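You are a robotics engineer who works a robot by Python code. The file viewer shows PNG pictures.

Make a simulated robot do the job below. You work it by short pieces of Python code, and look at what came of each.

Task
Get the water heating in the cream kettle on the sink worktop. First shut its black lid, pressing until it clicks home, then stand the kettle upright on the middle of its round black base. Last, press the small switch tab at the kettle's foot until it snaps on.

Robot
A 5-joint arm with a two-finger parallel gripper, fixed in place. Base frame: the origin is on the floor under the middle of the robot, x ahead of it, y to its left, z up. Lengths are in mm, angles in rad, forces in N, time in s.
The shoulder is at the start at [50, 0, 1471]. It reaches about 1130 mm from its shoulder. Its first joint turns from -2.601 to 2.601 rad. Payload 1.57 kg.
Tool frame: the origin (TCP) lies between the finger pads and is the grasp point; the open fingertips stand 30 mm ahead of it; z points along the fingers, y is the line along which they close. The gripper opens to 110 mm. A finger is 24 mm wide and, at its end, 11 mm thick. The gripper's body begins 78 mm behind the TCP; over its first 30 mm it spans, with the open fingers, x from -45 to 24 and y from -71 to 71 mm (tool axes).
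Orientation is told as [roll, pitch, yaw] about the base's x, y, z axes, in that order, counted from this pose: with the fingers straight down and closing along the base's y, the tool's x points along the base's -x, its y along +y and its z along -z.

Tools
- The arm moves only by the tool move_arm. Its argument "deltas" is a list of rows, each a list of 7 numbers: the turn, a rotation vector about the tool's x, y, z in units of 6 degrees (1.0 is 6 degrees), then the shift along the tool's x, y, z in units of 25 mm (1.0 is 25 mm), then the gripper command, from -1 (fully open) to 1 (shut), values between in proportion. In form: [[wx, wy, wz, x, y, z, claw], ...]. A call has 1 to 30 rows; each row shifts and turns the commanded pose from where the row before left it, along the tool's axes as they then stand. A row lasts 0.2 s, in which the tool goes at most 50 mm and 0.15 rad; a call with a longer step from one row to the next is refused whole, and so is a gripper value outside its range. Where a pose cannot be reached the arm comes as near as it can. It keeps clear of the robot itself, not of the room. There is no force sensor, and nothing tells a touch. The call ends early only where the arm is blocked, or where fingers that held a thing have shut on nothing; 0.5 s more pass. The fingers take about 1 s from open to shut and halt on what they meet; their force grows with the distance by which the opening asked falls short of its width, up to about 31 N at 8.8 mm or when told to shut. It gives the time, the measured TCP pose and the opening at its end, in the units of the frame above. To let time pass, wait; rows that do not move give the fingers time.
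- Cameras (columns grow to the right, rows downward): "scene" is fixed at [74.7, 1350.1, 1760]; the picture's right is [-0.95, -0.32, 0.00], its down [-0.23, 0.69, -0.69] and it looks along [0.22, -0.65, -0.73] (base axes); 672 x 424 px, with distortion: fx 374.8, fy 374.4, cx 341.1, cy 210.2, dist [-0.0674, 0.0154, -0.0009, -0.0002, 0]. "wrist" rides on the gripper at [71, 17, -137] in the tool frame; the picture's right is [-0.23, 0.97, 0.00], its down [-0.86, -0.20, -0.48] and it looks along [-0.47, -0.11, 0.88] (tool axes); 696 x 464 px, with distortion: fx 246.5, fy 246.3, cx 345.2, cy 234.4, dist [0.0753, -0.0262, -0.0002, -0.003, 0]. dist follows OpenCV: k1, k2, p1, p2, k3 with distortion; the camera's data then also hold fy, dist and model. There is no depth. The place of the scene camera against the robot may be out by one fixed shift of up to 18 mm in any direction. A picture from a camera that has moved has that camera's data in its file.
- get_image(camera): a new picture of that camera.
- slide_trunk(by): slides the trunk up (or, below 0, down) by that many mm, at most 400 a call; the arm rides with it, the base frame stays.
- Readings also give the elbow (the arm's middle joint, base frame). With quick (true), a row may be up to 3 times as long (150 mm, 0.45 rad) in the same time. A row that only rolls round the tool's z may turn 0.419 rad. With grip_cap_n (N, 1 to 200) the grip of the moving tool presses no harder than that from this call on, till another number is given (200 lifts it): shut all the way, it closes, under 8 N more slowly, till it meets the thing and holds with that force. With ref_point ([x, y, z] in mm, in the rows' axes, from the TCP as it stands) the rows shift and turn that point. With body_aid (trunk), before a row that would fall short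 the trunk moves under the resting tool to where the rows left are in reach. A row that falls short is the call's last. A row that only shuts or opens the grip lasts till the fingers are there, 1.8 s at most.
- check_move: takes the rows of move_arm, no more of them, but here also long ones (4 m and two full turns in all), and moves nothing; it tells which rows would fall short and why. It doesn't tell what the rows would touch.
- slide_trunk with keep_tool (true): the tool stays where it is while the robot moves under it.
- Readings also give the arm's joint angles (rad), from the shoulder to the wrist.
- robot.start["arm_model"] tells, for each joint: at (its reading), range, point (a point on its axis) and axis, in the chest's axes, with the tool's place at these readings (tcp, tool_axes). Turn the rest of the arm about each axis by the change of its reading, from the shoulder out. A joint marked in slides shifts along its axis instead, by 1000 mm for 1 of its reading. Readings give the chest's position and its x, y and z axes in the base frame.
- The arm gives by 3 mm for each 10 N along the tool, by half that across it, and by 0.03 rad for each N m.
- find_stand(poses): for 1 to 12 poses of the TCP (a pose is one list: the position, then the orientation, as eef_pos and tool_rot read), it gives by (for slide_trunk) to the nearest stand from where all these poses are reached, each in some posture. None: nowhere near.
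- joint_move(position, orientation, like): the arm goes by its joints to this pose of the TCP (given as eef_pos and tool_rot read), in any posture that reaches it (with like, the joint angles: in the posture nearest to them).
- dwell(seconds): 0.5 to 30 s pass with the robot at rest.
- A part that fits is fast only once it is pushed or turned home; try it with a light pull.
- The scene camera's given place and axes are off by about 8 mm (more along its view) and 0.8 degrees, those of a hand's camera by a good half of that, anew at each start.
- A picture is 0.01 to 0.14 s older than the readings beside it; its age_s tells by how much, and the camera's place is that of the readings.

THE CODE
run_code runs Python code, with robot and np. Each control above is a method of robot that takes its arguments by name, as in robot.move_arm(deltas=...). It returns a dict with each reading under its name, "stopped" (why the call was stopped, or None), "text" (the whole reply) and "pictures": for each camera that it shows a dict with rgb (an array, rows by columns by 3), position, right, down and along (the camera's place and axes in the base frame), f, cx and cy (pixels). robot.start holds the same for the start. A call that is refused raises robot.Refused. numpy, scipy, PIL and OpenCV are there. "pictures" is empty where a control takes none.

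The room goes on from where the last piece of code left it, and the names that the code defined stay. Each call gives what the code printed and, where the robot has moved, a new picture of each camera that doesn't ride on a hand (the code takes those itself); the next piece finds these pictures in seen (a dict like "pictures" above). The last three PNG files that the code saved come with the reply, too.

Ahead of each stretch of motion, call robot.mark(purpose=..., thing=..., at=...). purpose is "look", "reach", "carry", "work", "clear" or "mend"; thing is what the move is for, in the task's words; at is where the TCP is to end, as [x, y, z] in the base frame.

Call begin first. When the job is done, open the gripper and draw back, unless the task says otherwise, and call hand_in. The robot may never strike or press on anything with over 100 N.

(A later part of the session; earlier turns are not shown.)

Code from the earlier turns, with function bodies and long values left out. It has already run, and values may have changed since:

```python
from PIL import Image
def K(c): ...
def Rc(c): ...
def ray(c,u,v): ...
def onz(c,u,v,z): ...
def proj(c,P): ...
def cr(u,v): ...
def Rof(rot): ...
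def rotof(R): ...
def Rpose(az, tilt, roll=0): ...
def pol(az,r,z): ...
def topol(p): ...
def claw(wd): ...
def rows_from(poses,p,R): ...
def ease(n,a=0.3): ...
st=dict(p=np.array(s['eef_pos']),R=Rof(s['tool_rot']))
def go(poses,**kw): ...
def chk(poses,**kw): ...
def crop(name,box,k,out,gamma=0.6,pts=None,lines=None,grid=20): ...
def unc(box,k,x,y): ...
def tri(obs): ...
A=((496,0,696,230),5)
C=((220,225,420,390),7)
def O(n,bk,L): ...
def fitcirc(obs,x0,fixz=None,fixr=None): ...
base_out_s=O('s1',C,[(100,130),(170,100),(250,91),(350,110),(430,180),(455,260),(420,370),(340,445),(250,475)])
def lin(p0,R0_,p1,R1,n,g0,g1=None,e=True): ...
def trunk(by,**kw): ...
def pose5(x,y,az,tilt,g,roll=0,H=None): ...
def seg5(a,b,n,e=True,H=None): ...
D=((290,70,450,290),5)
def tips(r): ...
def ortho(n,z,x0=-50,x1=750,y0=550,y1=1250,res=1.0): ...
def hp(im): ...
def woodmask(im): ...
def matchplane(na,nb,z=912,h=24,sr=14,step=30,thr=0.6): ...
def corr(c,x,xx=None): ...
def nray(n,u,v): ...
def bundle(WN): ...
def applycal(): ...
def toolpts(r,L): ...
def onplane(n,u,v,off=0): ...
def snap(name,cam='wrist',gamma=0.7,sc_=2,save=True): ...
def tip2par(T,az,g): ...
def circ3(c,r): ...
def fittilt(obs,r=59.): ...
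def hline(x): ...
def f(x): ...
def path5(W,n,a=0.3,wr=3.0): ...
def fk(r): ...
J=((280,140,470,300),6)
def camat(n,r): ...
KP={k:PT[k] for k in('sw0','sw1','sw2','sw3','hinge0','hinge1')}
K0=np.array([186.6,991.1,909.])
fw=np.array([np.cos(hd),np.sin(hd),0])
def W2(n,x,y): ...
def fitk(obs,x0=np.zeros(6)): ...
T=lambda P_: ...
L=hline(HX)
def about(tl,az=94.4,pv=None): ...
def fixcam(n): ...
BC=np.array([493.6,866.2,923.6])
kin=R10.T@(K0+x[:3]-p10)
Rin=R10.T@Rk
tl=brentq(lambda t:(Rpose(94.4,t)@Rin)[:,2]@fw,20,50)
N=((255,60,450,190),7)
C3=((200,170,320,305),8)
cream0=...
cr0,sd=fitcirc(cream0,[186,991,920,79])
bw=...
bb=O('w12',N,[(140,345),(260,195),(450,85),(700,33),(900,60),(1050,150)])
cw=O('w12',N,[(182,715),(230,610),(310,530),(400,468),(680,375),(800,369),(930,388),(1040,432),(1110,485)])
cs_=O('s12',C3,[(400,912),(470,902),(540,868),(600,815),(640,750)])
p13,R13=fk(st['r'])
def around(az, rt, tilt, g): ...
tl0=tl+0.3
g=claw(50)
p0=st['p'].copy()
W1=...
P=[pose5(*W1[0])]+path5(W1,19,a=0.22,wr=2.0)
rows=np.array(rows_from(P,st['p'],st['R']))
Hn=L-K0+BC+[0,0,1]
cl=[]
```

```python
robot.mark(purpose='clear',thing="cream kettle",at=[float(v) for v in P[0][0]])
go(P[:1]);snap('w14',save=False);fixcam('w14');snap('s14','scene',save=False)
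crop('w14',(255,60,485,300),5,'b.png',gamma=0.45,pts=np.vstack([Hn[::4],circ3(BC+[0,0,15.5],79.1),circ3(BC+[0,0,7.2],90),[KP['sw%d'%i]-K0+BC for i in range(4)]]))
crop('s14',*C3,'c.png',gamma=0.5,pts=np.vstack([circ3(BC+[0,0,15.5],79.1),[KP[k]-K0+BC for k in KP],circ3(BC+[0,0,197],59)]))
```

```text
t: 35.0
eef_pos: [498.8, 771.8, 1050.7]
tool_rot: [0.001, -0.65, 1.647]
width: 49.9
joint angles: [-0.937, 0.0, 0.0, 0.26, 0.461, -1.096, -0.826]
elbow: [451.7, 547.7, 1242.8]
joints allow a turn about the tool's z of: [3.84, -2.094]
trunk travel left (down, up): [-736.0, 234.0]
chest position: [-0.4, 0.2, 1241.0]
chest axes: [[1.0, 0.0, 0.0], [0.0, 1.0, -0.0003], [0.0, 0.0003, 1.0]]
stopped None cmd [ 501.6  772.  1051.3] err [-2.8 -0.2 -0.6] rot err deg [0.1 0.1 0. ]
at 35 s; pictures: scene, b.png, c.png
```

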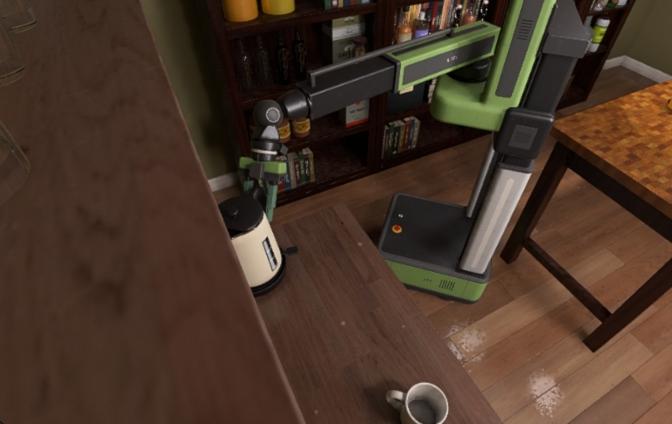

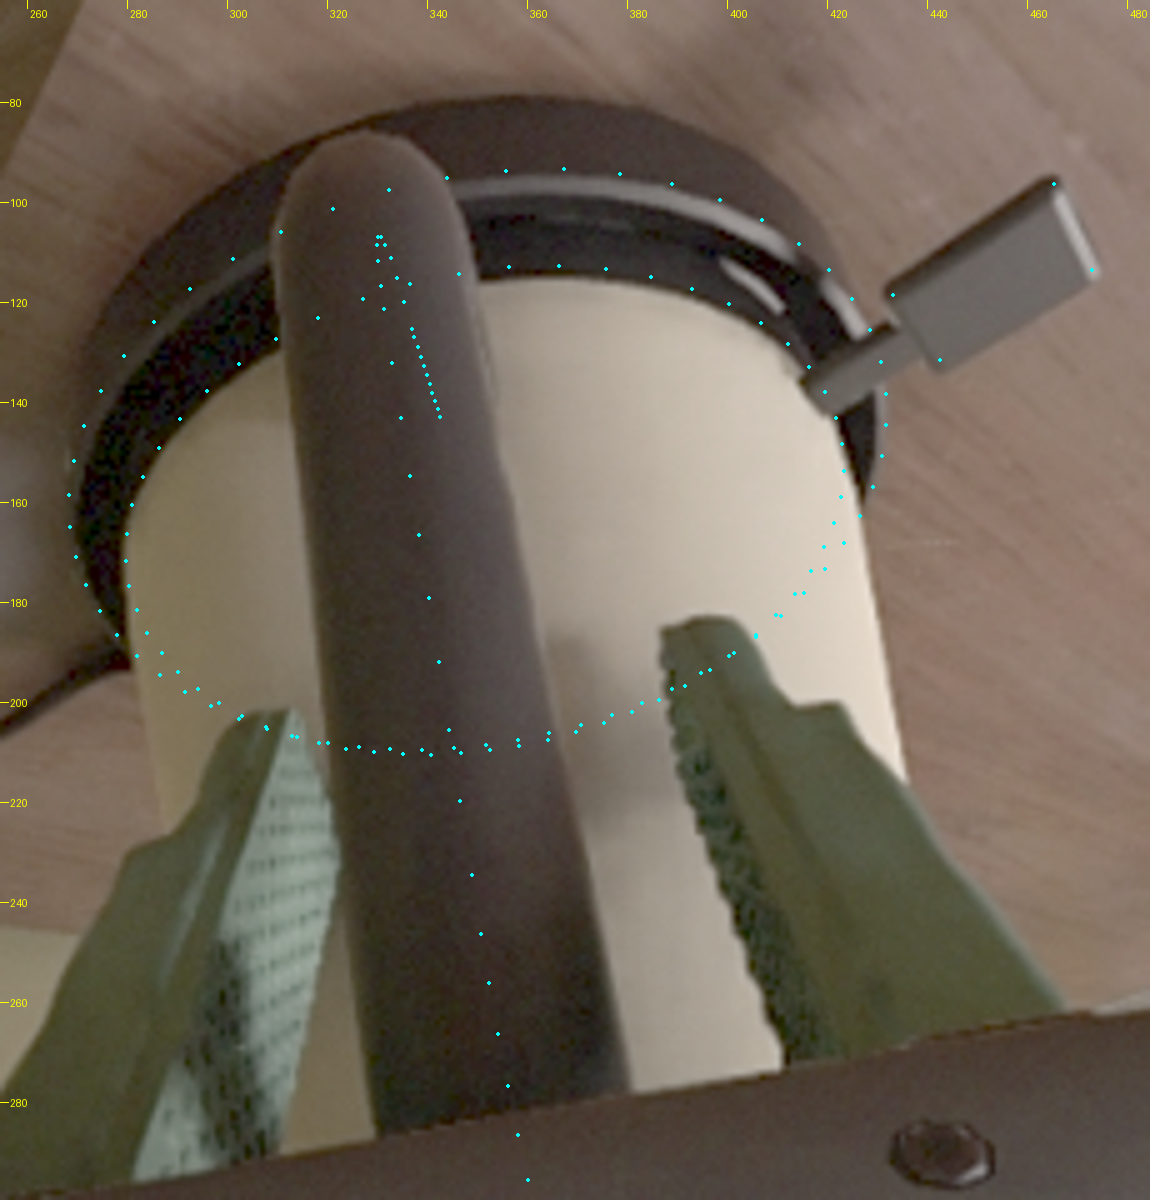

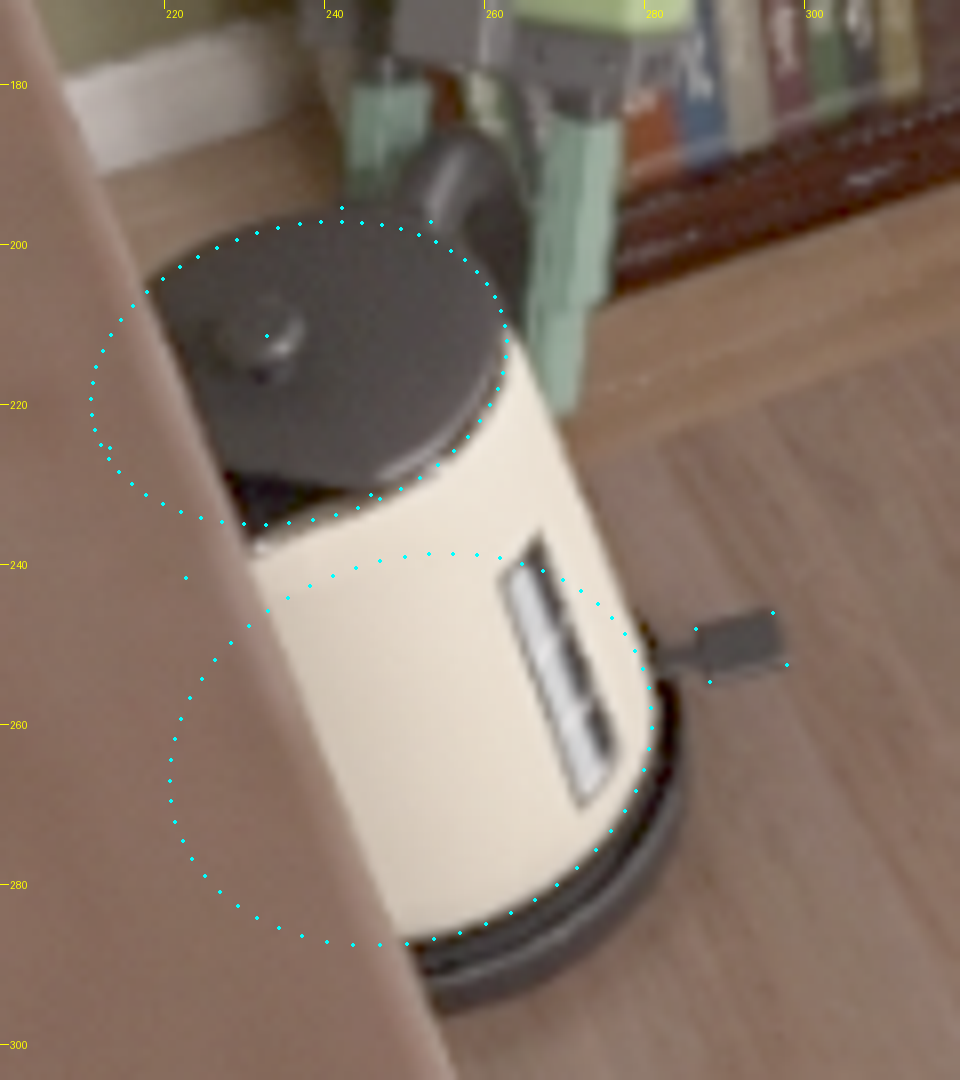

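```python
robot.mark(purpose='reach',thing="switch tab at the kettle's foot",at=[float(v) for v in P[-1][0]])
go(P[1:]);snap('w15');fixcam('w15');snap('s15','scene',save=False)
SW=np.array([KP['sw%d'%i]-K0+BC+[0,0,1] for i in range(4)])
Q=((250,120,450,300),6)
crop('w15',*Q,'b.png',gamma=0.5,pts=SW)
C4=((220,190,330,305),9);crop('s15',*C4,'c.png',gamma=0.5,pts=SW)
p,R=fk(st['r']);print(p+R@[12,0,30],SW.mean(0))
```

```text
t: 39.1
eef_pos: [400.3, 801.6, 1014.2]
tool_rot: [-0.003, -0.32, 0.613]
width: 0.0
joint angles: [-1.208, 0.0, 0.0, 0.291, -0.187, -1.311, 0.618]
elbow: [303.6, 665.0, 1240.4]
joints allow a turn about the tool's z of: [2.269, -3.491]
trunk travel left (down, up): [-736.0, 234.0]
chest position: [-0.6, 0.1, 1240.5]
chest axes: [[1.0, 0.0, 0.0002], [0.0, 1.0, -0.0001], [-0.0002, 0.0001, 1.0]]
stopped None cmd [ 401.9  802.  1014.8] err [-1.6 -0.4 -0.6] rot err deg [ 0.1 -0.4  0.1]
[398.  798.8 982.9] [401.6 802.6 948.2]
at 39 s; pictures: scene, w15.png, b.png, c.png
```

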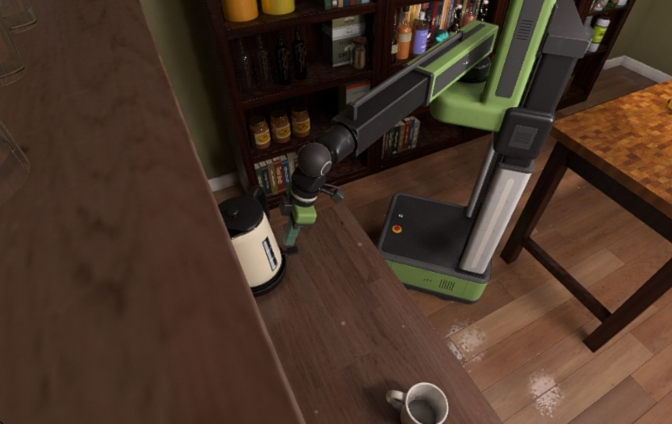

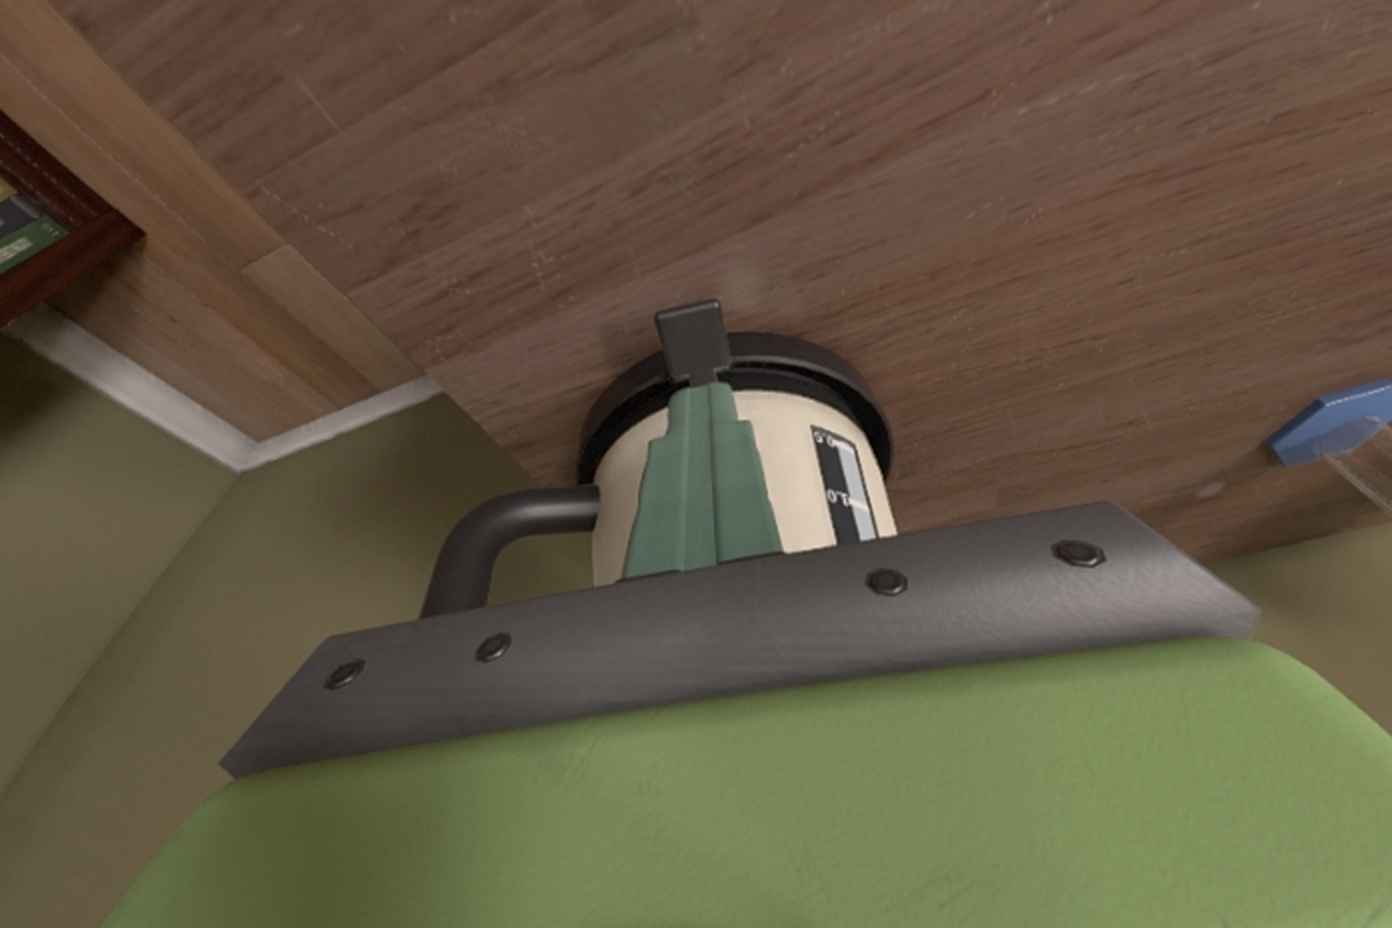

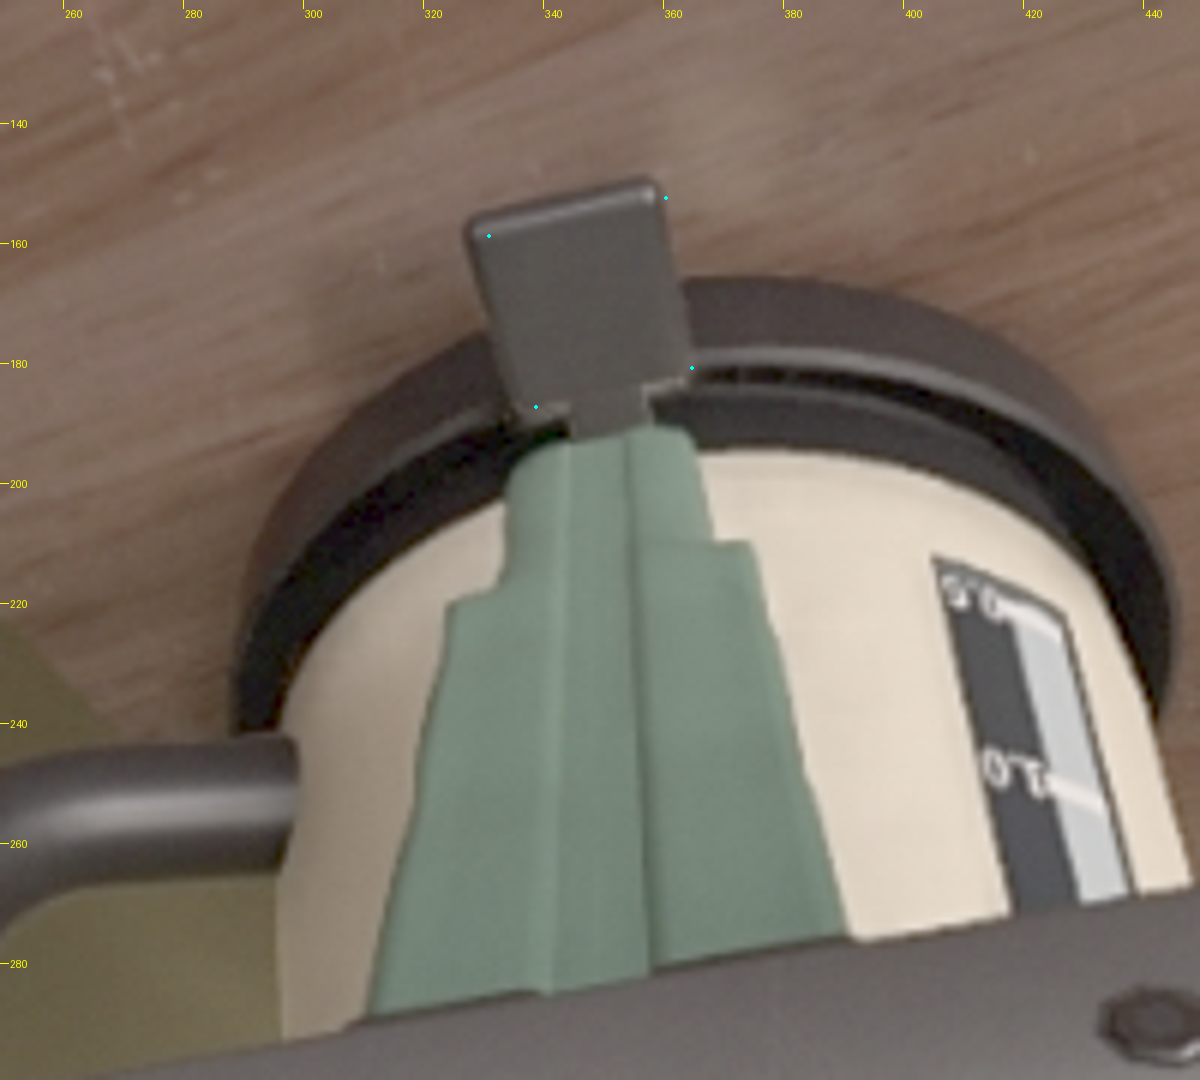

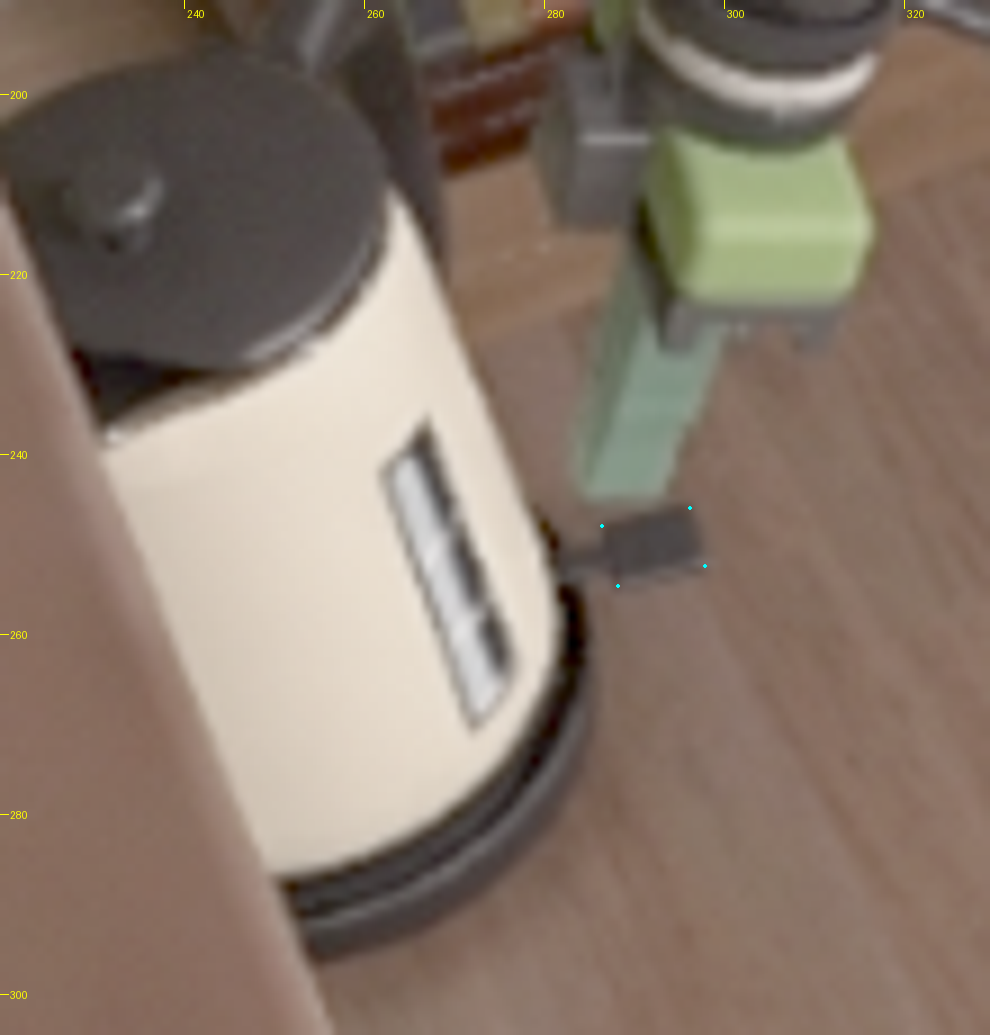

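```python
robot.mark(purpose='work',thing="switch tab at the kettle's foot",at=[401,802,970])
def look(n):
    snap('w'+n,save=False);fixcam('w'+n);snap('s'+n,'scene',save=False)
    crop('w'+n,*Q,'b.png',gamma=0.5,pts=np.vstack([SW,circ3(BC+[0,0,15.5],79.1)]))
    crop('s'+n,*C4,'c.png',gamma=0.5,pts=np.vstack([SW,[KP['knob']-K0+BC]]))
    p,R=fk(st['r']);print('edge',p+R@[12,0,30])
trunk(-42);look('16')
```

```text
t: 40.2
eef_pos: [399.6, 800.3, 973.8]
tool_rot: [-0.004, -0.317, 0.614]
width: 0.0
joint angles: [-1.208, 0.0, 0.0, 0.291, -0.185, -1.311, 0.618]
elbow: [301.6, 664.5, 1198.5]
trunk travel left (down, up): [-694.0, 276.0]
chest position: [-1.4, 0.2, 1197.9]
chest axes: [[1.0, 0.0, 0.0003], [0.0, 1.0, 0.0002], [-0.0003, -0.0002, 1.0]]
stopped None cmd [401.9 802.  972.8] err [-2.3 -1.7  1. ] rot err deg [-0.1 -0.3  0.1]
edge [397.5 799.  941.1]
at 40 s; pictures: scene, b.png, c.png
```

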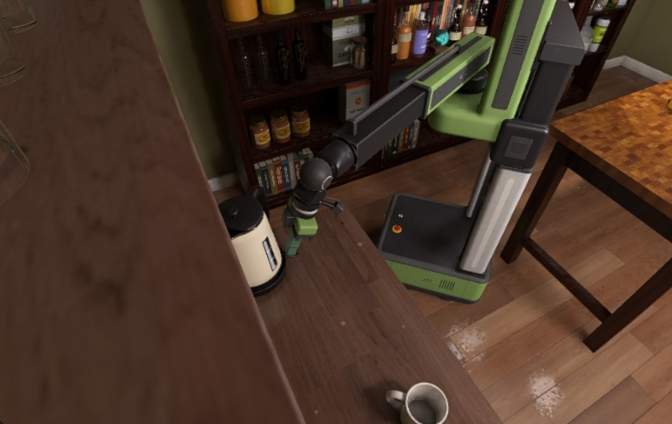

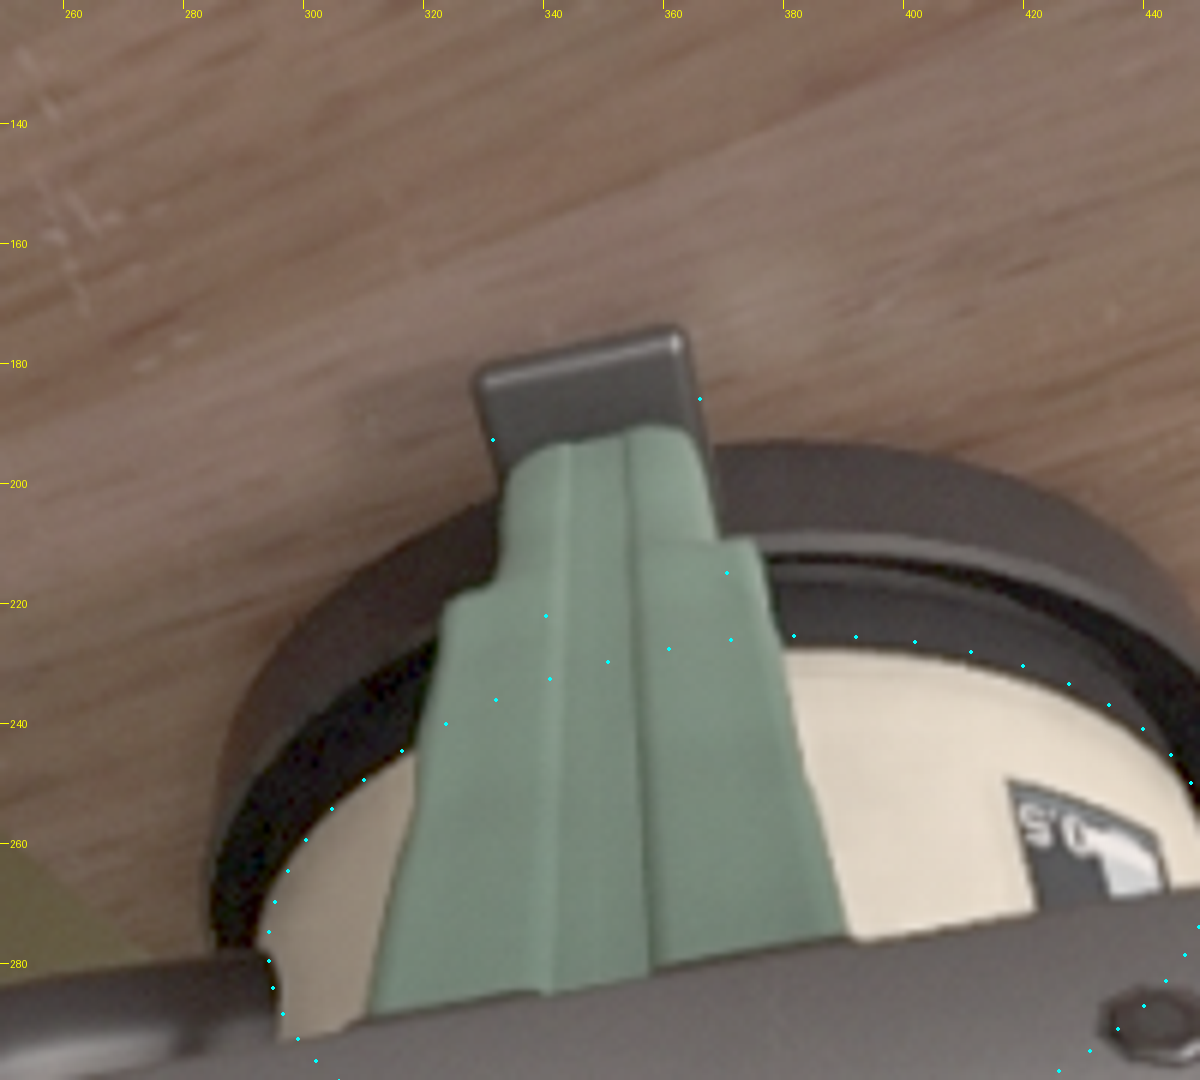

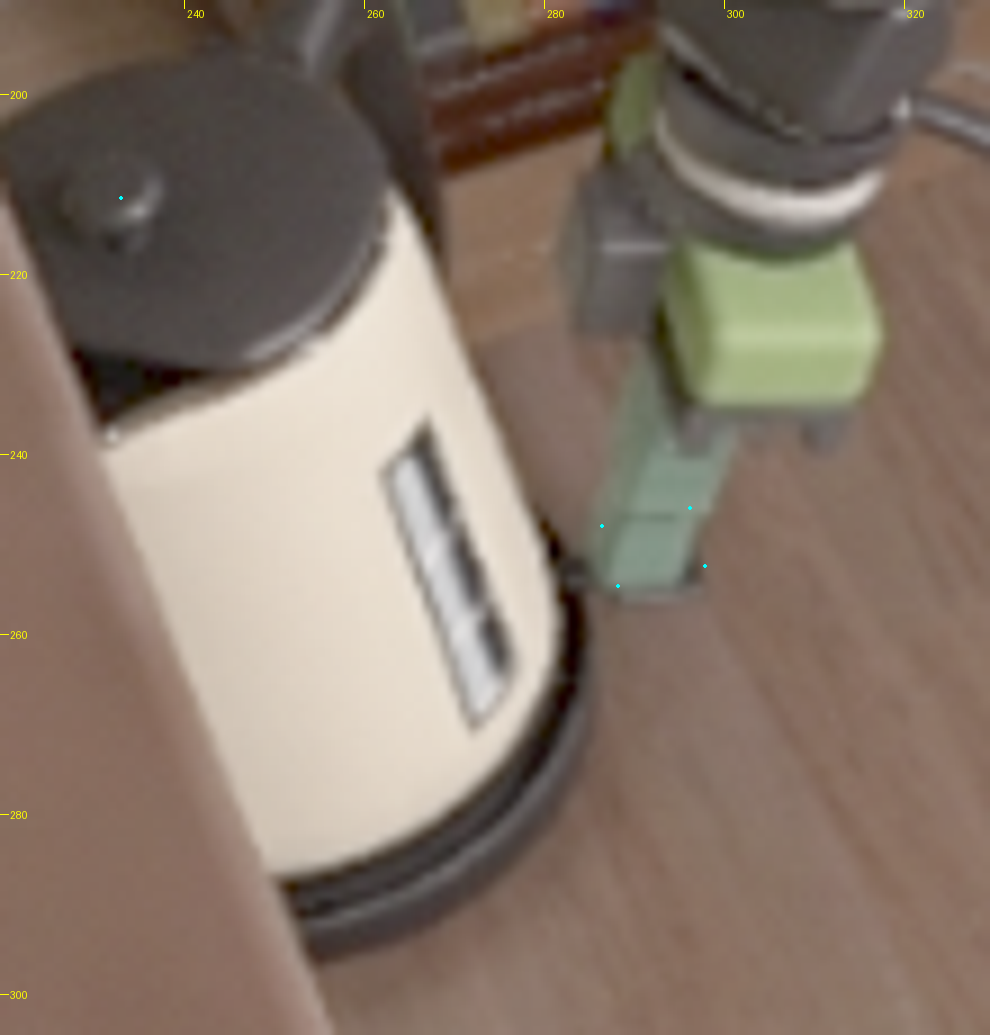

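```python
trunk(-4);look('17')
```

```text
t: 41.1
eef_pos: [399.3, 800.6, 970.1]
tool_rot: [0.003, -0.32, 0.612]
width: 0.0
joint angles: [-1.206, 0.0, 0.0, 0.291, -0.182, -1.309, 0.616]
elbow: [303.9, 662.7, 1194.7]
trunk travel left (down, up): [-690.0, 280.0]
chest position: [-2.2, -1.0, 1194.0]
chest axes: [[1.0, 0.0, 0.0009], [0.0, 1.0, 0.0012], [-0.0009, -0.0012, 1.0]]
stopped None cmd [401.9 802.  968.8] err [-2.6 -1.4  1.3] rot err deg [ 0.3 -0.2  0.1]
edge [398.7 799.4 938.1]
at 41 s; pictures: scene, b.png, c.png
```

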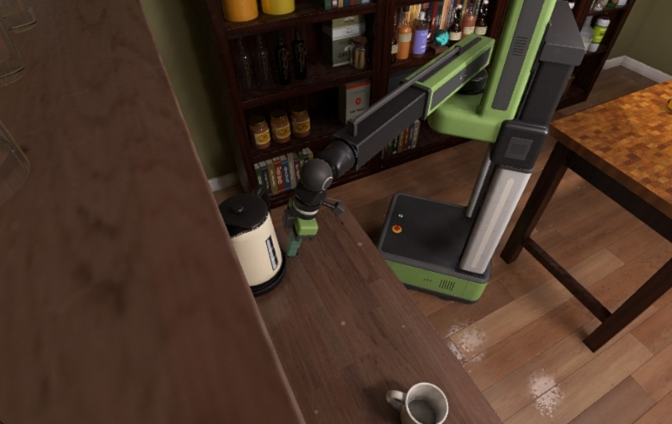

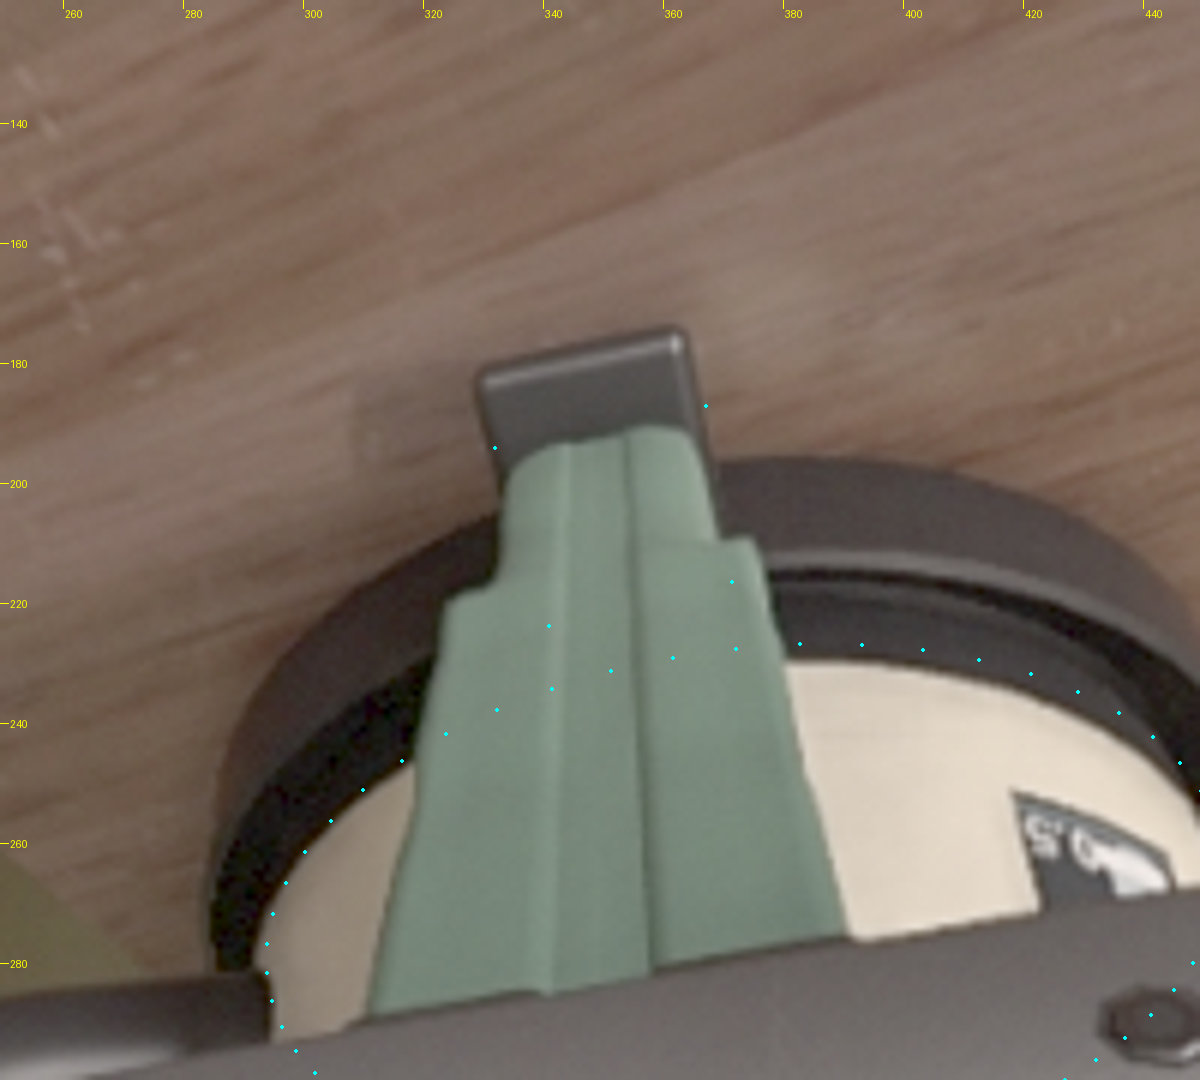

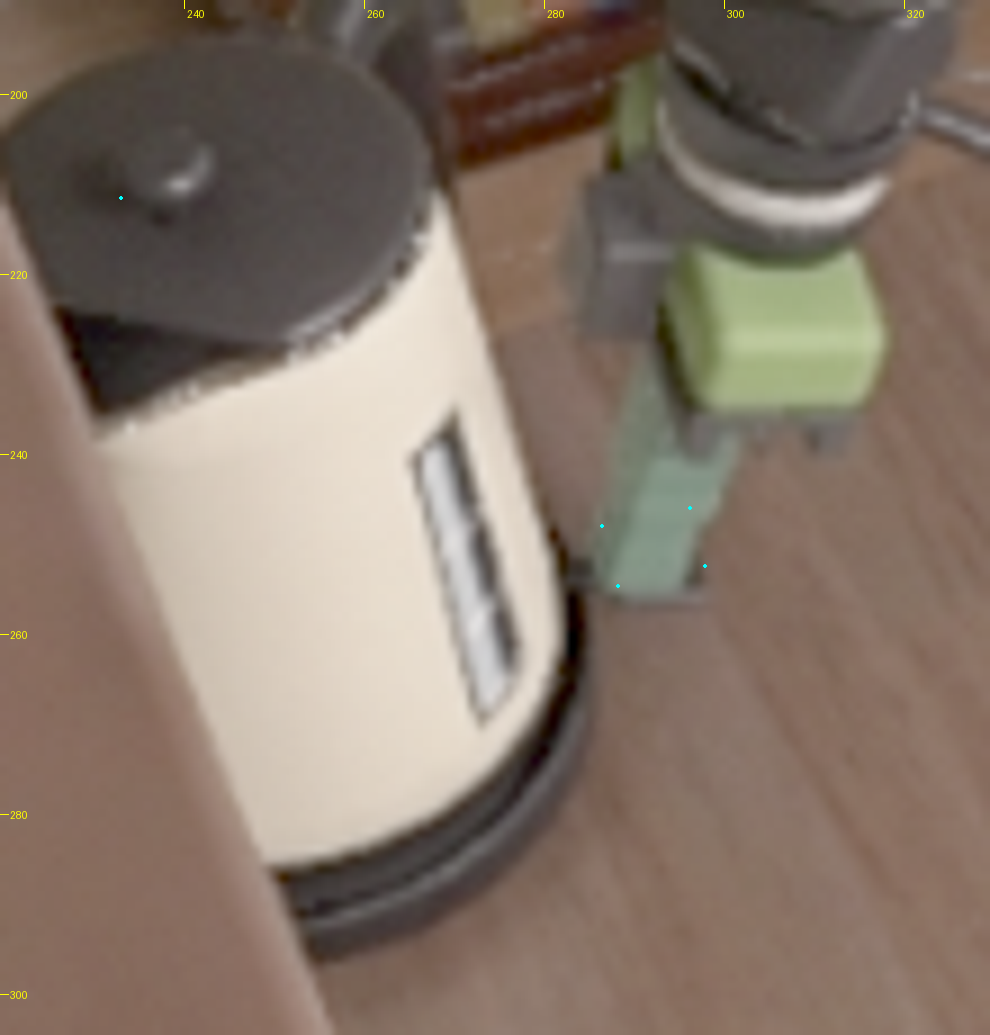

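```python
robot.mark(purpose='clear',thing="switch tab at the kettle's foot",at=[401,802,1015])
trunk(4);look('18')
```

```text
t: 41.8
eef_pos: [398.6, 800.3, 973.1]
tool_rot: [0.003, -0.313, 0.612]
width: 0.0
joint angles: [-1.206, 0.0, 0.0, 0.291, -0.178, -1.312, 0.616]
elbow: [303.6, 663.4, 1198.3]
trunk travel left (down, up): [-694.0, 276.0]
chest position: [-1.0, -1.6, 1198.3]
chest axes: [[1.0, 0.0, 0.0003], [0.0, 1.0, 0.0001], [-0.0003, -0.0001, 1.0]]
stopped None cmd [401.9 802.  972.8] err [-3.3 -1.7  0.3] rot err deg [0.1 0.1 0.1]
edge [397.4 798.7 940.7]
at 42 s; pictures: scene, b.png, c.png
```

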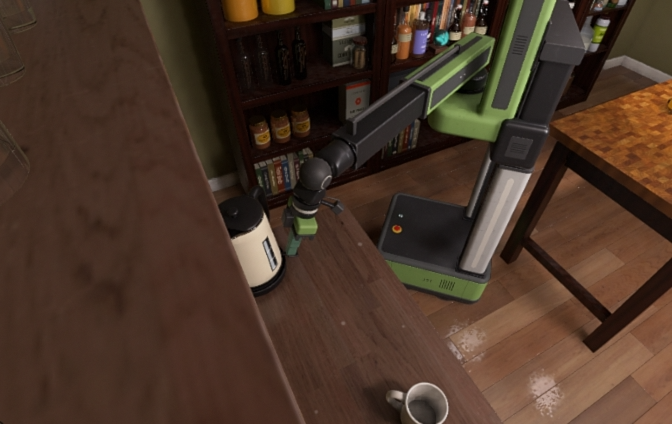

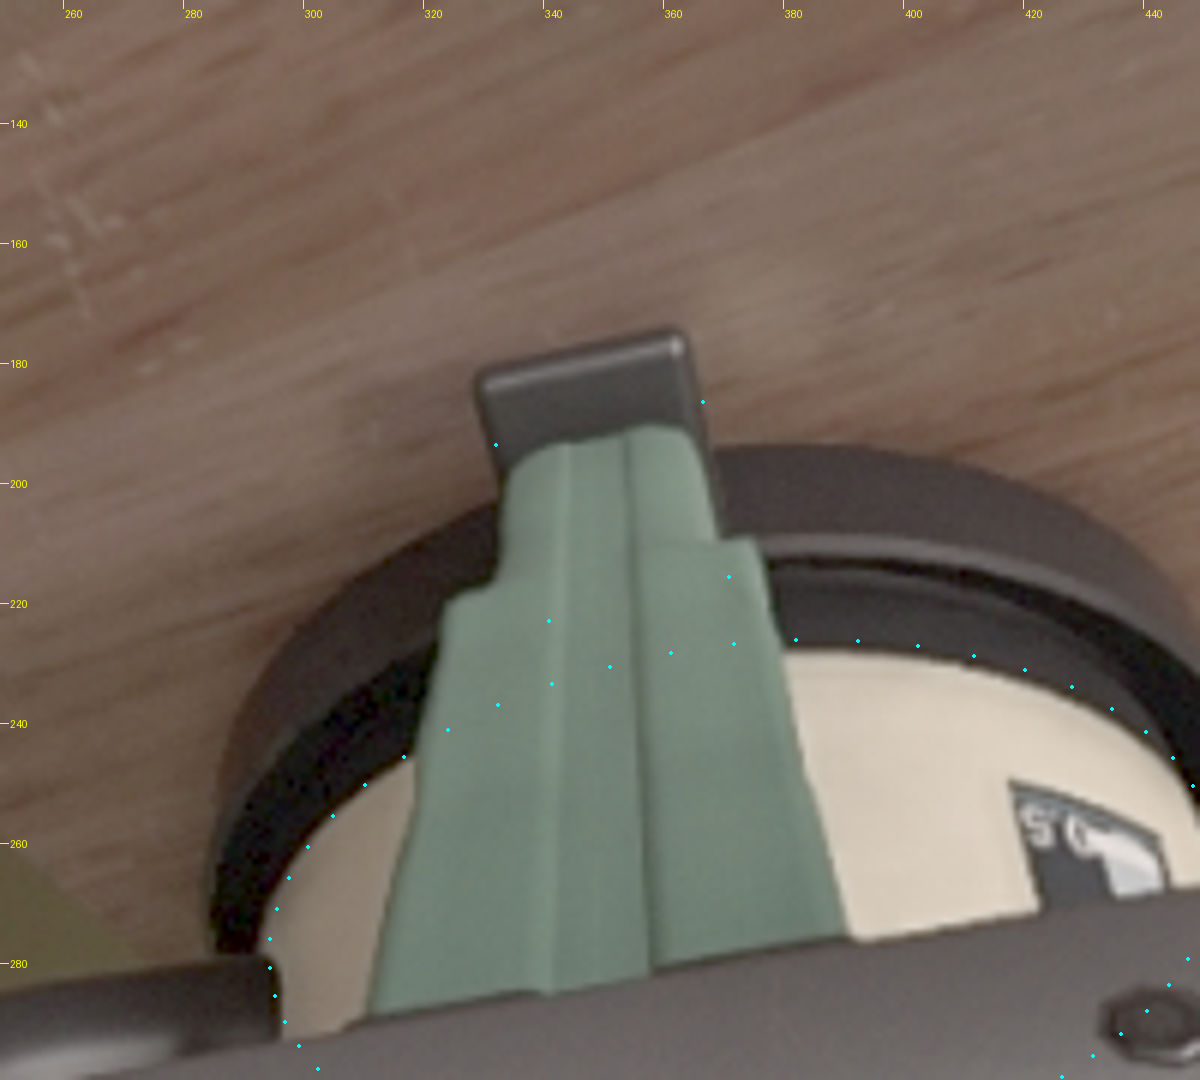

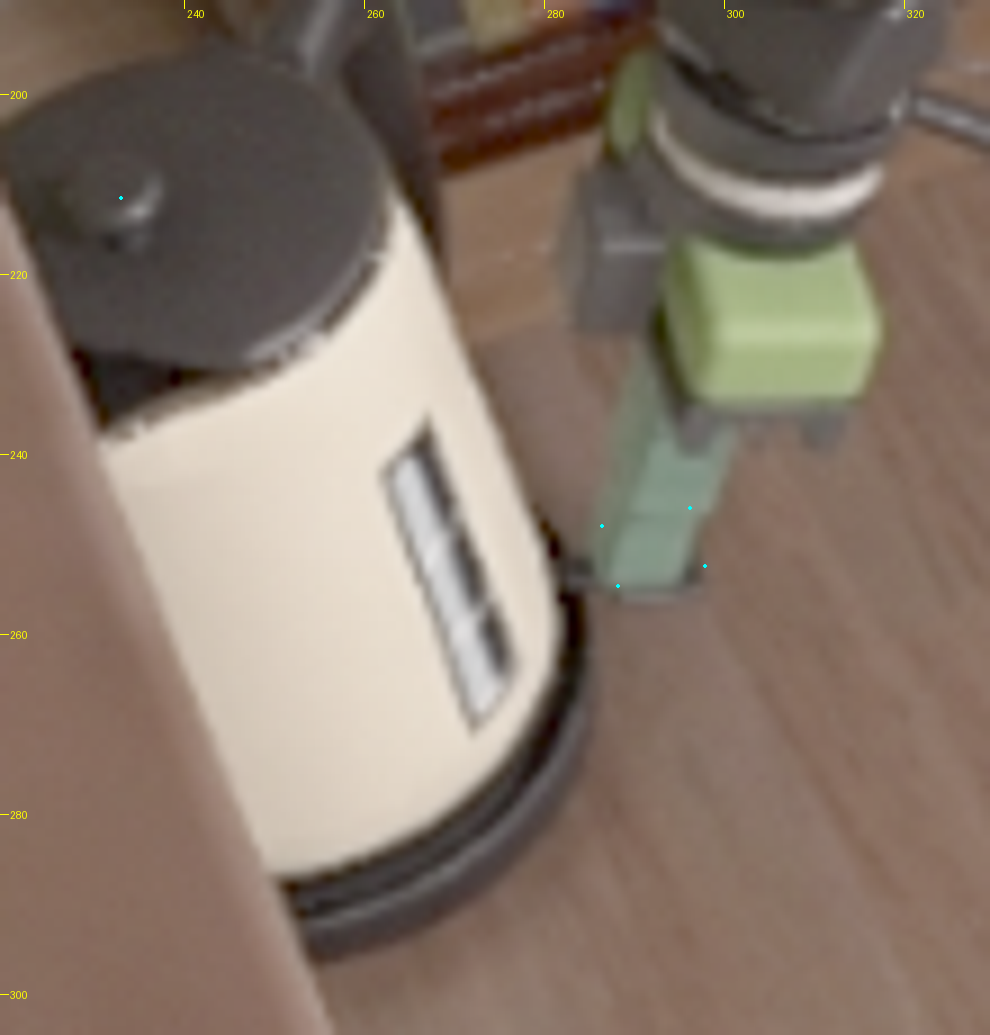

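```python
trunk(42);look('19')
```

```text
t: 42.9
eef_pos: [398.9, 802.2, 1014.3]
tool_rot: [-0.001, -0.314, 0.612]
width: 0.0
joint angles: [-1.206, 0.0, 0.0, 0.291, -0.178, -1.311, 0.616]
elbow: [303.4, 667.5, 1241.2]
trunk travel left (down, up): [-736.0, 234.0]
chest position: [-0.5, 0.8, 1241.5]
chest axes: [[1.0, 0.0, 0.0002], [0.0, 1.0, 0.0], [-0.0002, 0.0, 1.0]]
stopped None cmd [ 401.9  802.  1014.8] err [-3.   0.2 -0.5] rot err deg [-0. -0.  0.]
edge [397.4 798.9 982.6]
at 43 s; pictures: scene, b.png, c.png
```

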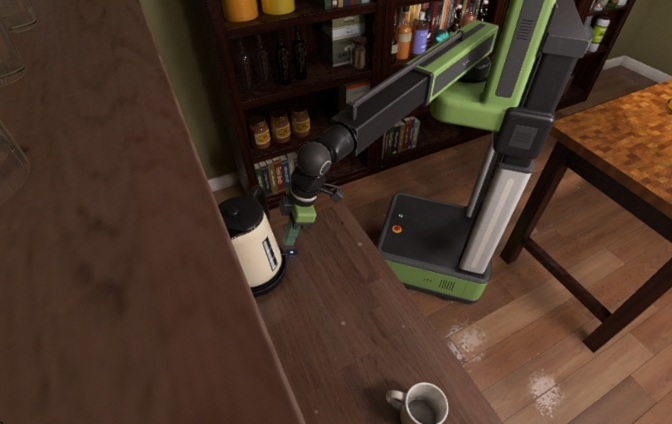

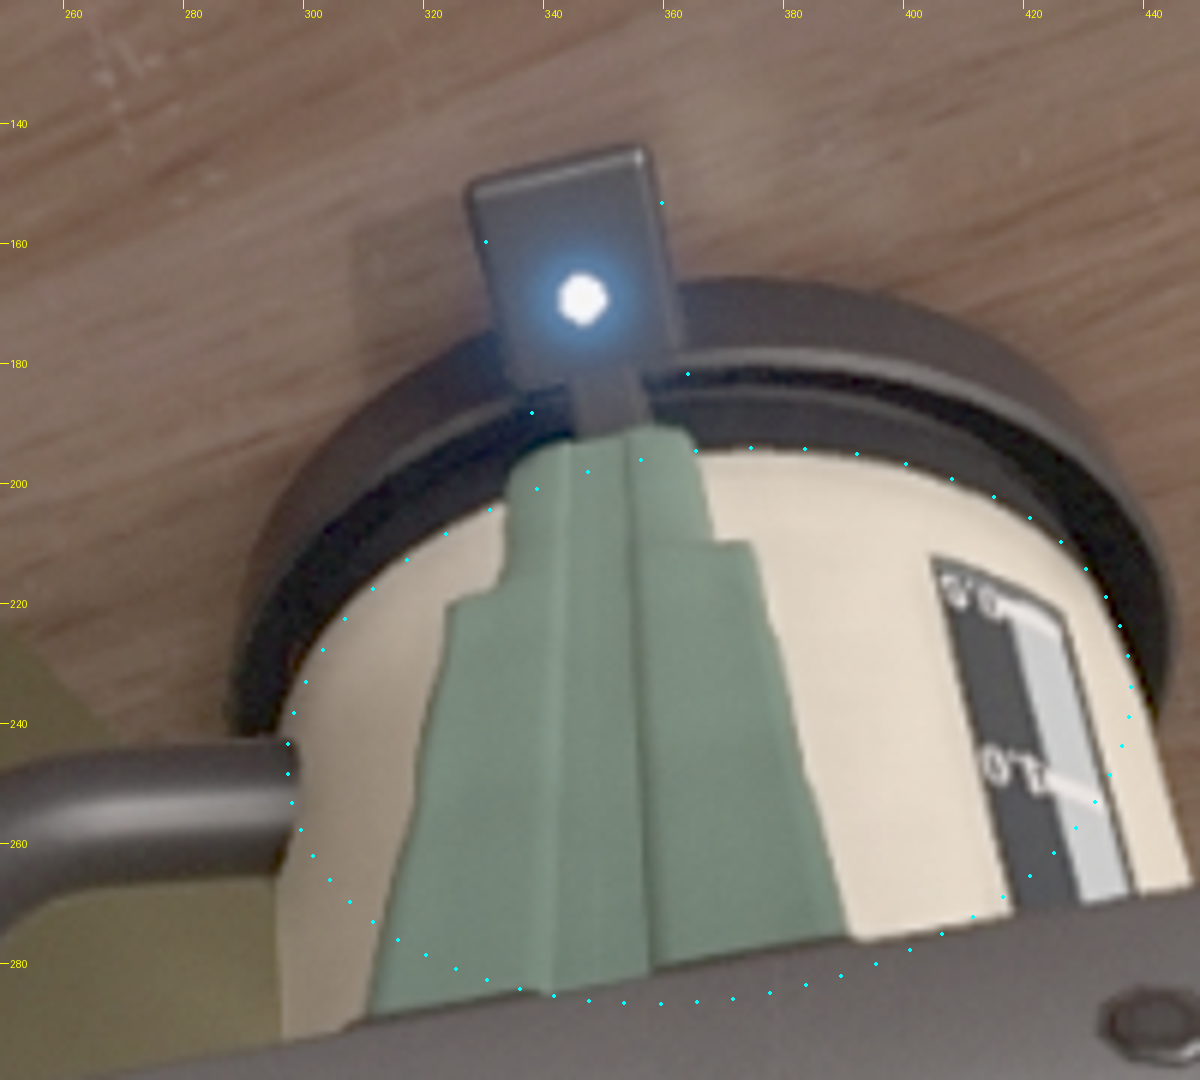

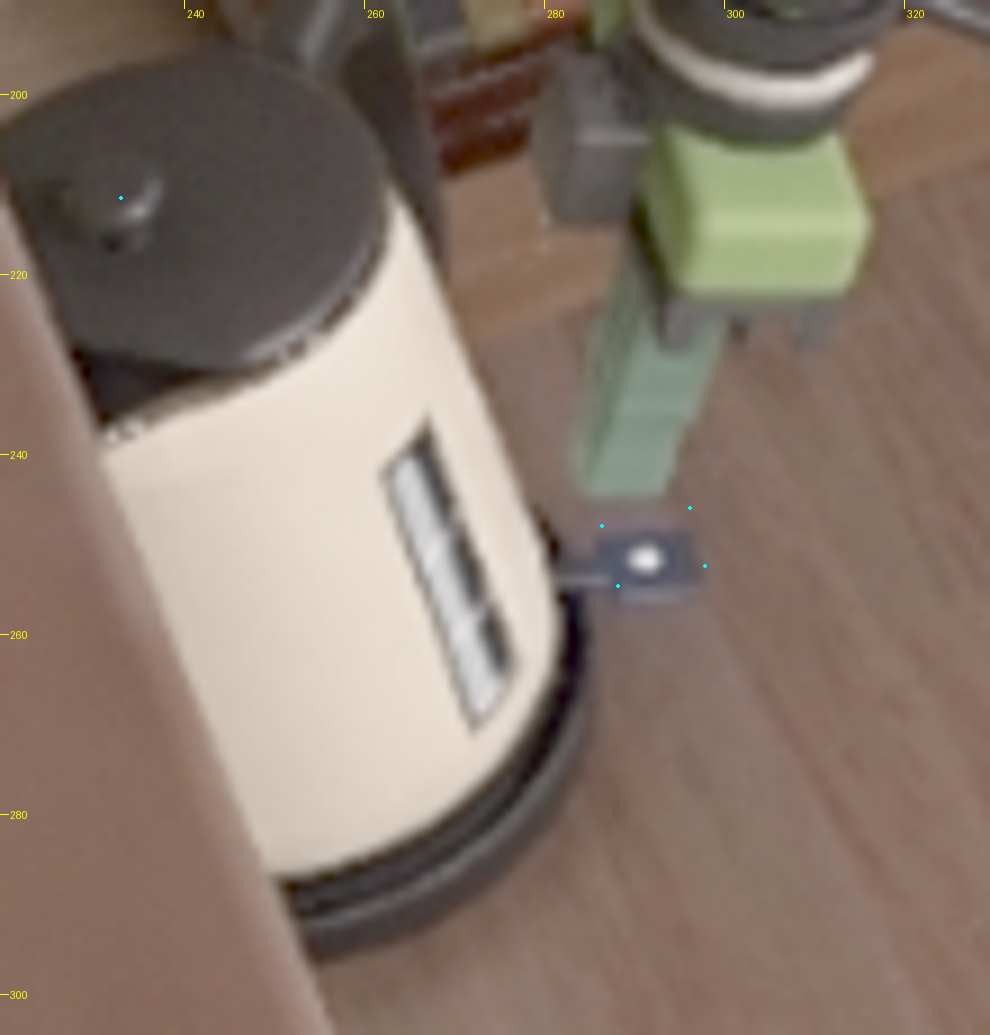

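```python
P=path5([around(35,112,18,1),around(38,165,30,0.6),around(46,235,56,-1)],10,a=0.3)
t=robot.check_move(deltas=rows_from(P,st['p'],st['R']))['text'];print(t)
if 'every row' in t:
    robot.mark(purpose='clear',thing="cream kettle",at=[float(v) for v in P[-1][0]])
    go(P);snap('w20');fixcam('w20');snap('s20','scene',save=False)
    crop('w20',(260,100,460,300),6,'b.png',gamma=0.5,grid=0);Image.open('b.png').rotate(180).save('b.png')
    crop('s20',*C3,'c.png',gamma=0.5,pts=np.vstack([circ3(BC+[0,0,15.5],79.1),[KP['knob']-K0+BC]]))
```

```text
every row is in reach
t: 45.4
eef_pos: [328.1, 696.2, 1106.8]
tool_rot: [-0.003, -0.978, 0.804]
width: 109.8
joint angles: [-1.321, 0.0, 0.0, 0.052, -0.635, -0.768, 0.798]
elbow: [165.7, 455.9, 1240.8]
joints allow a turn about the tool's z of: [2.094, -3.665]
trunk travel left (down, up): [-736.0, 234.0]
chest position: [-0.0, 0.6, 1240.4]
chest axes: [[1.0, 0.0, 0.0002], [0.0, 1.0, -0.0001], [-0.0002, 0.0001, 1.0]]
stopped None cmd [ 330.4  697.2 1107.6] err [-2.3 -1.  -0.8] rot err deg [-0.  -0.1 -0.1]
at 45 s; pictures: scene, w20.png, b.png, c.png
```

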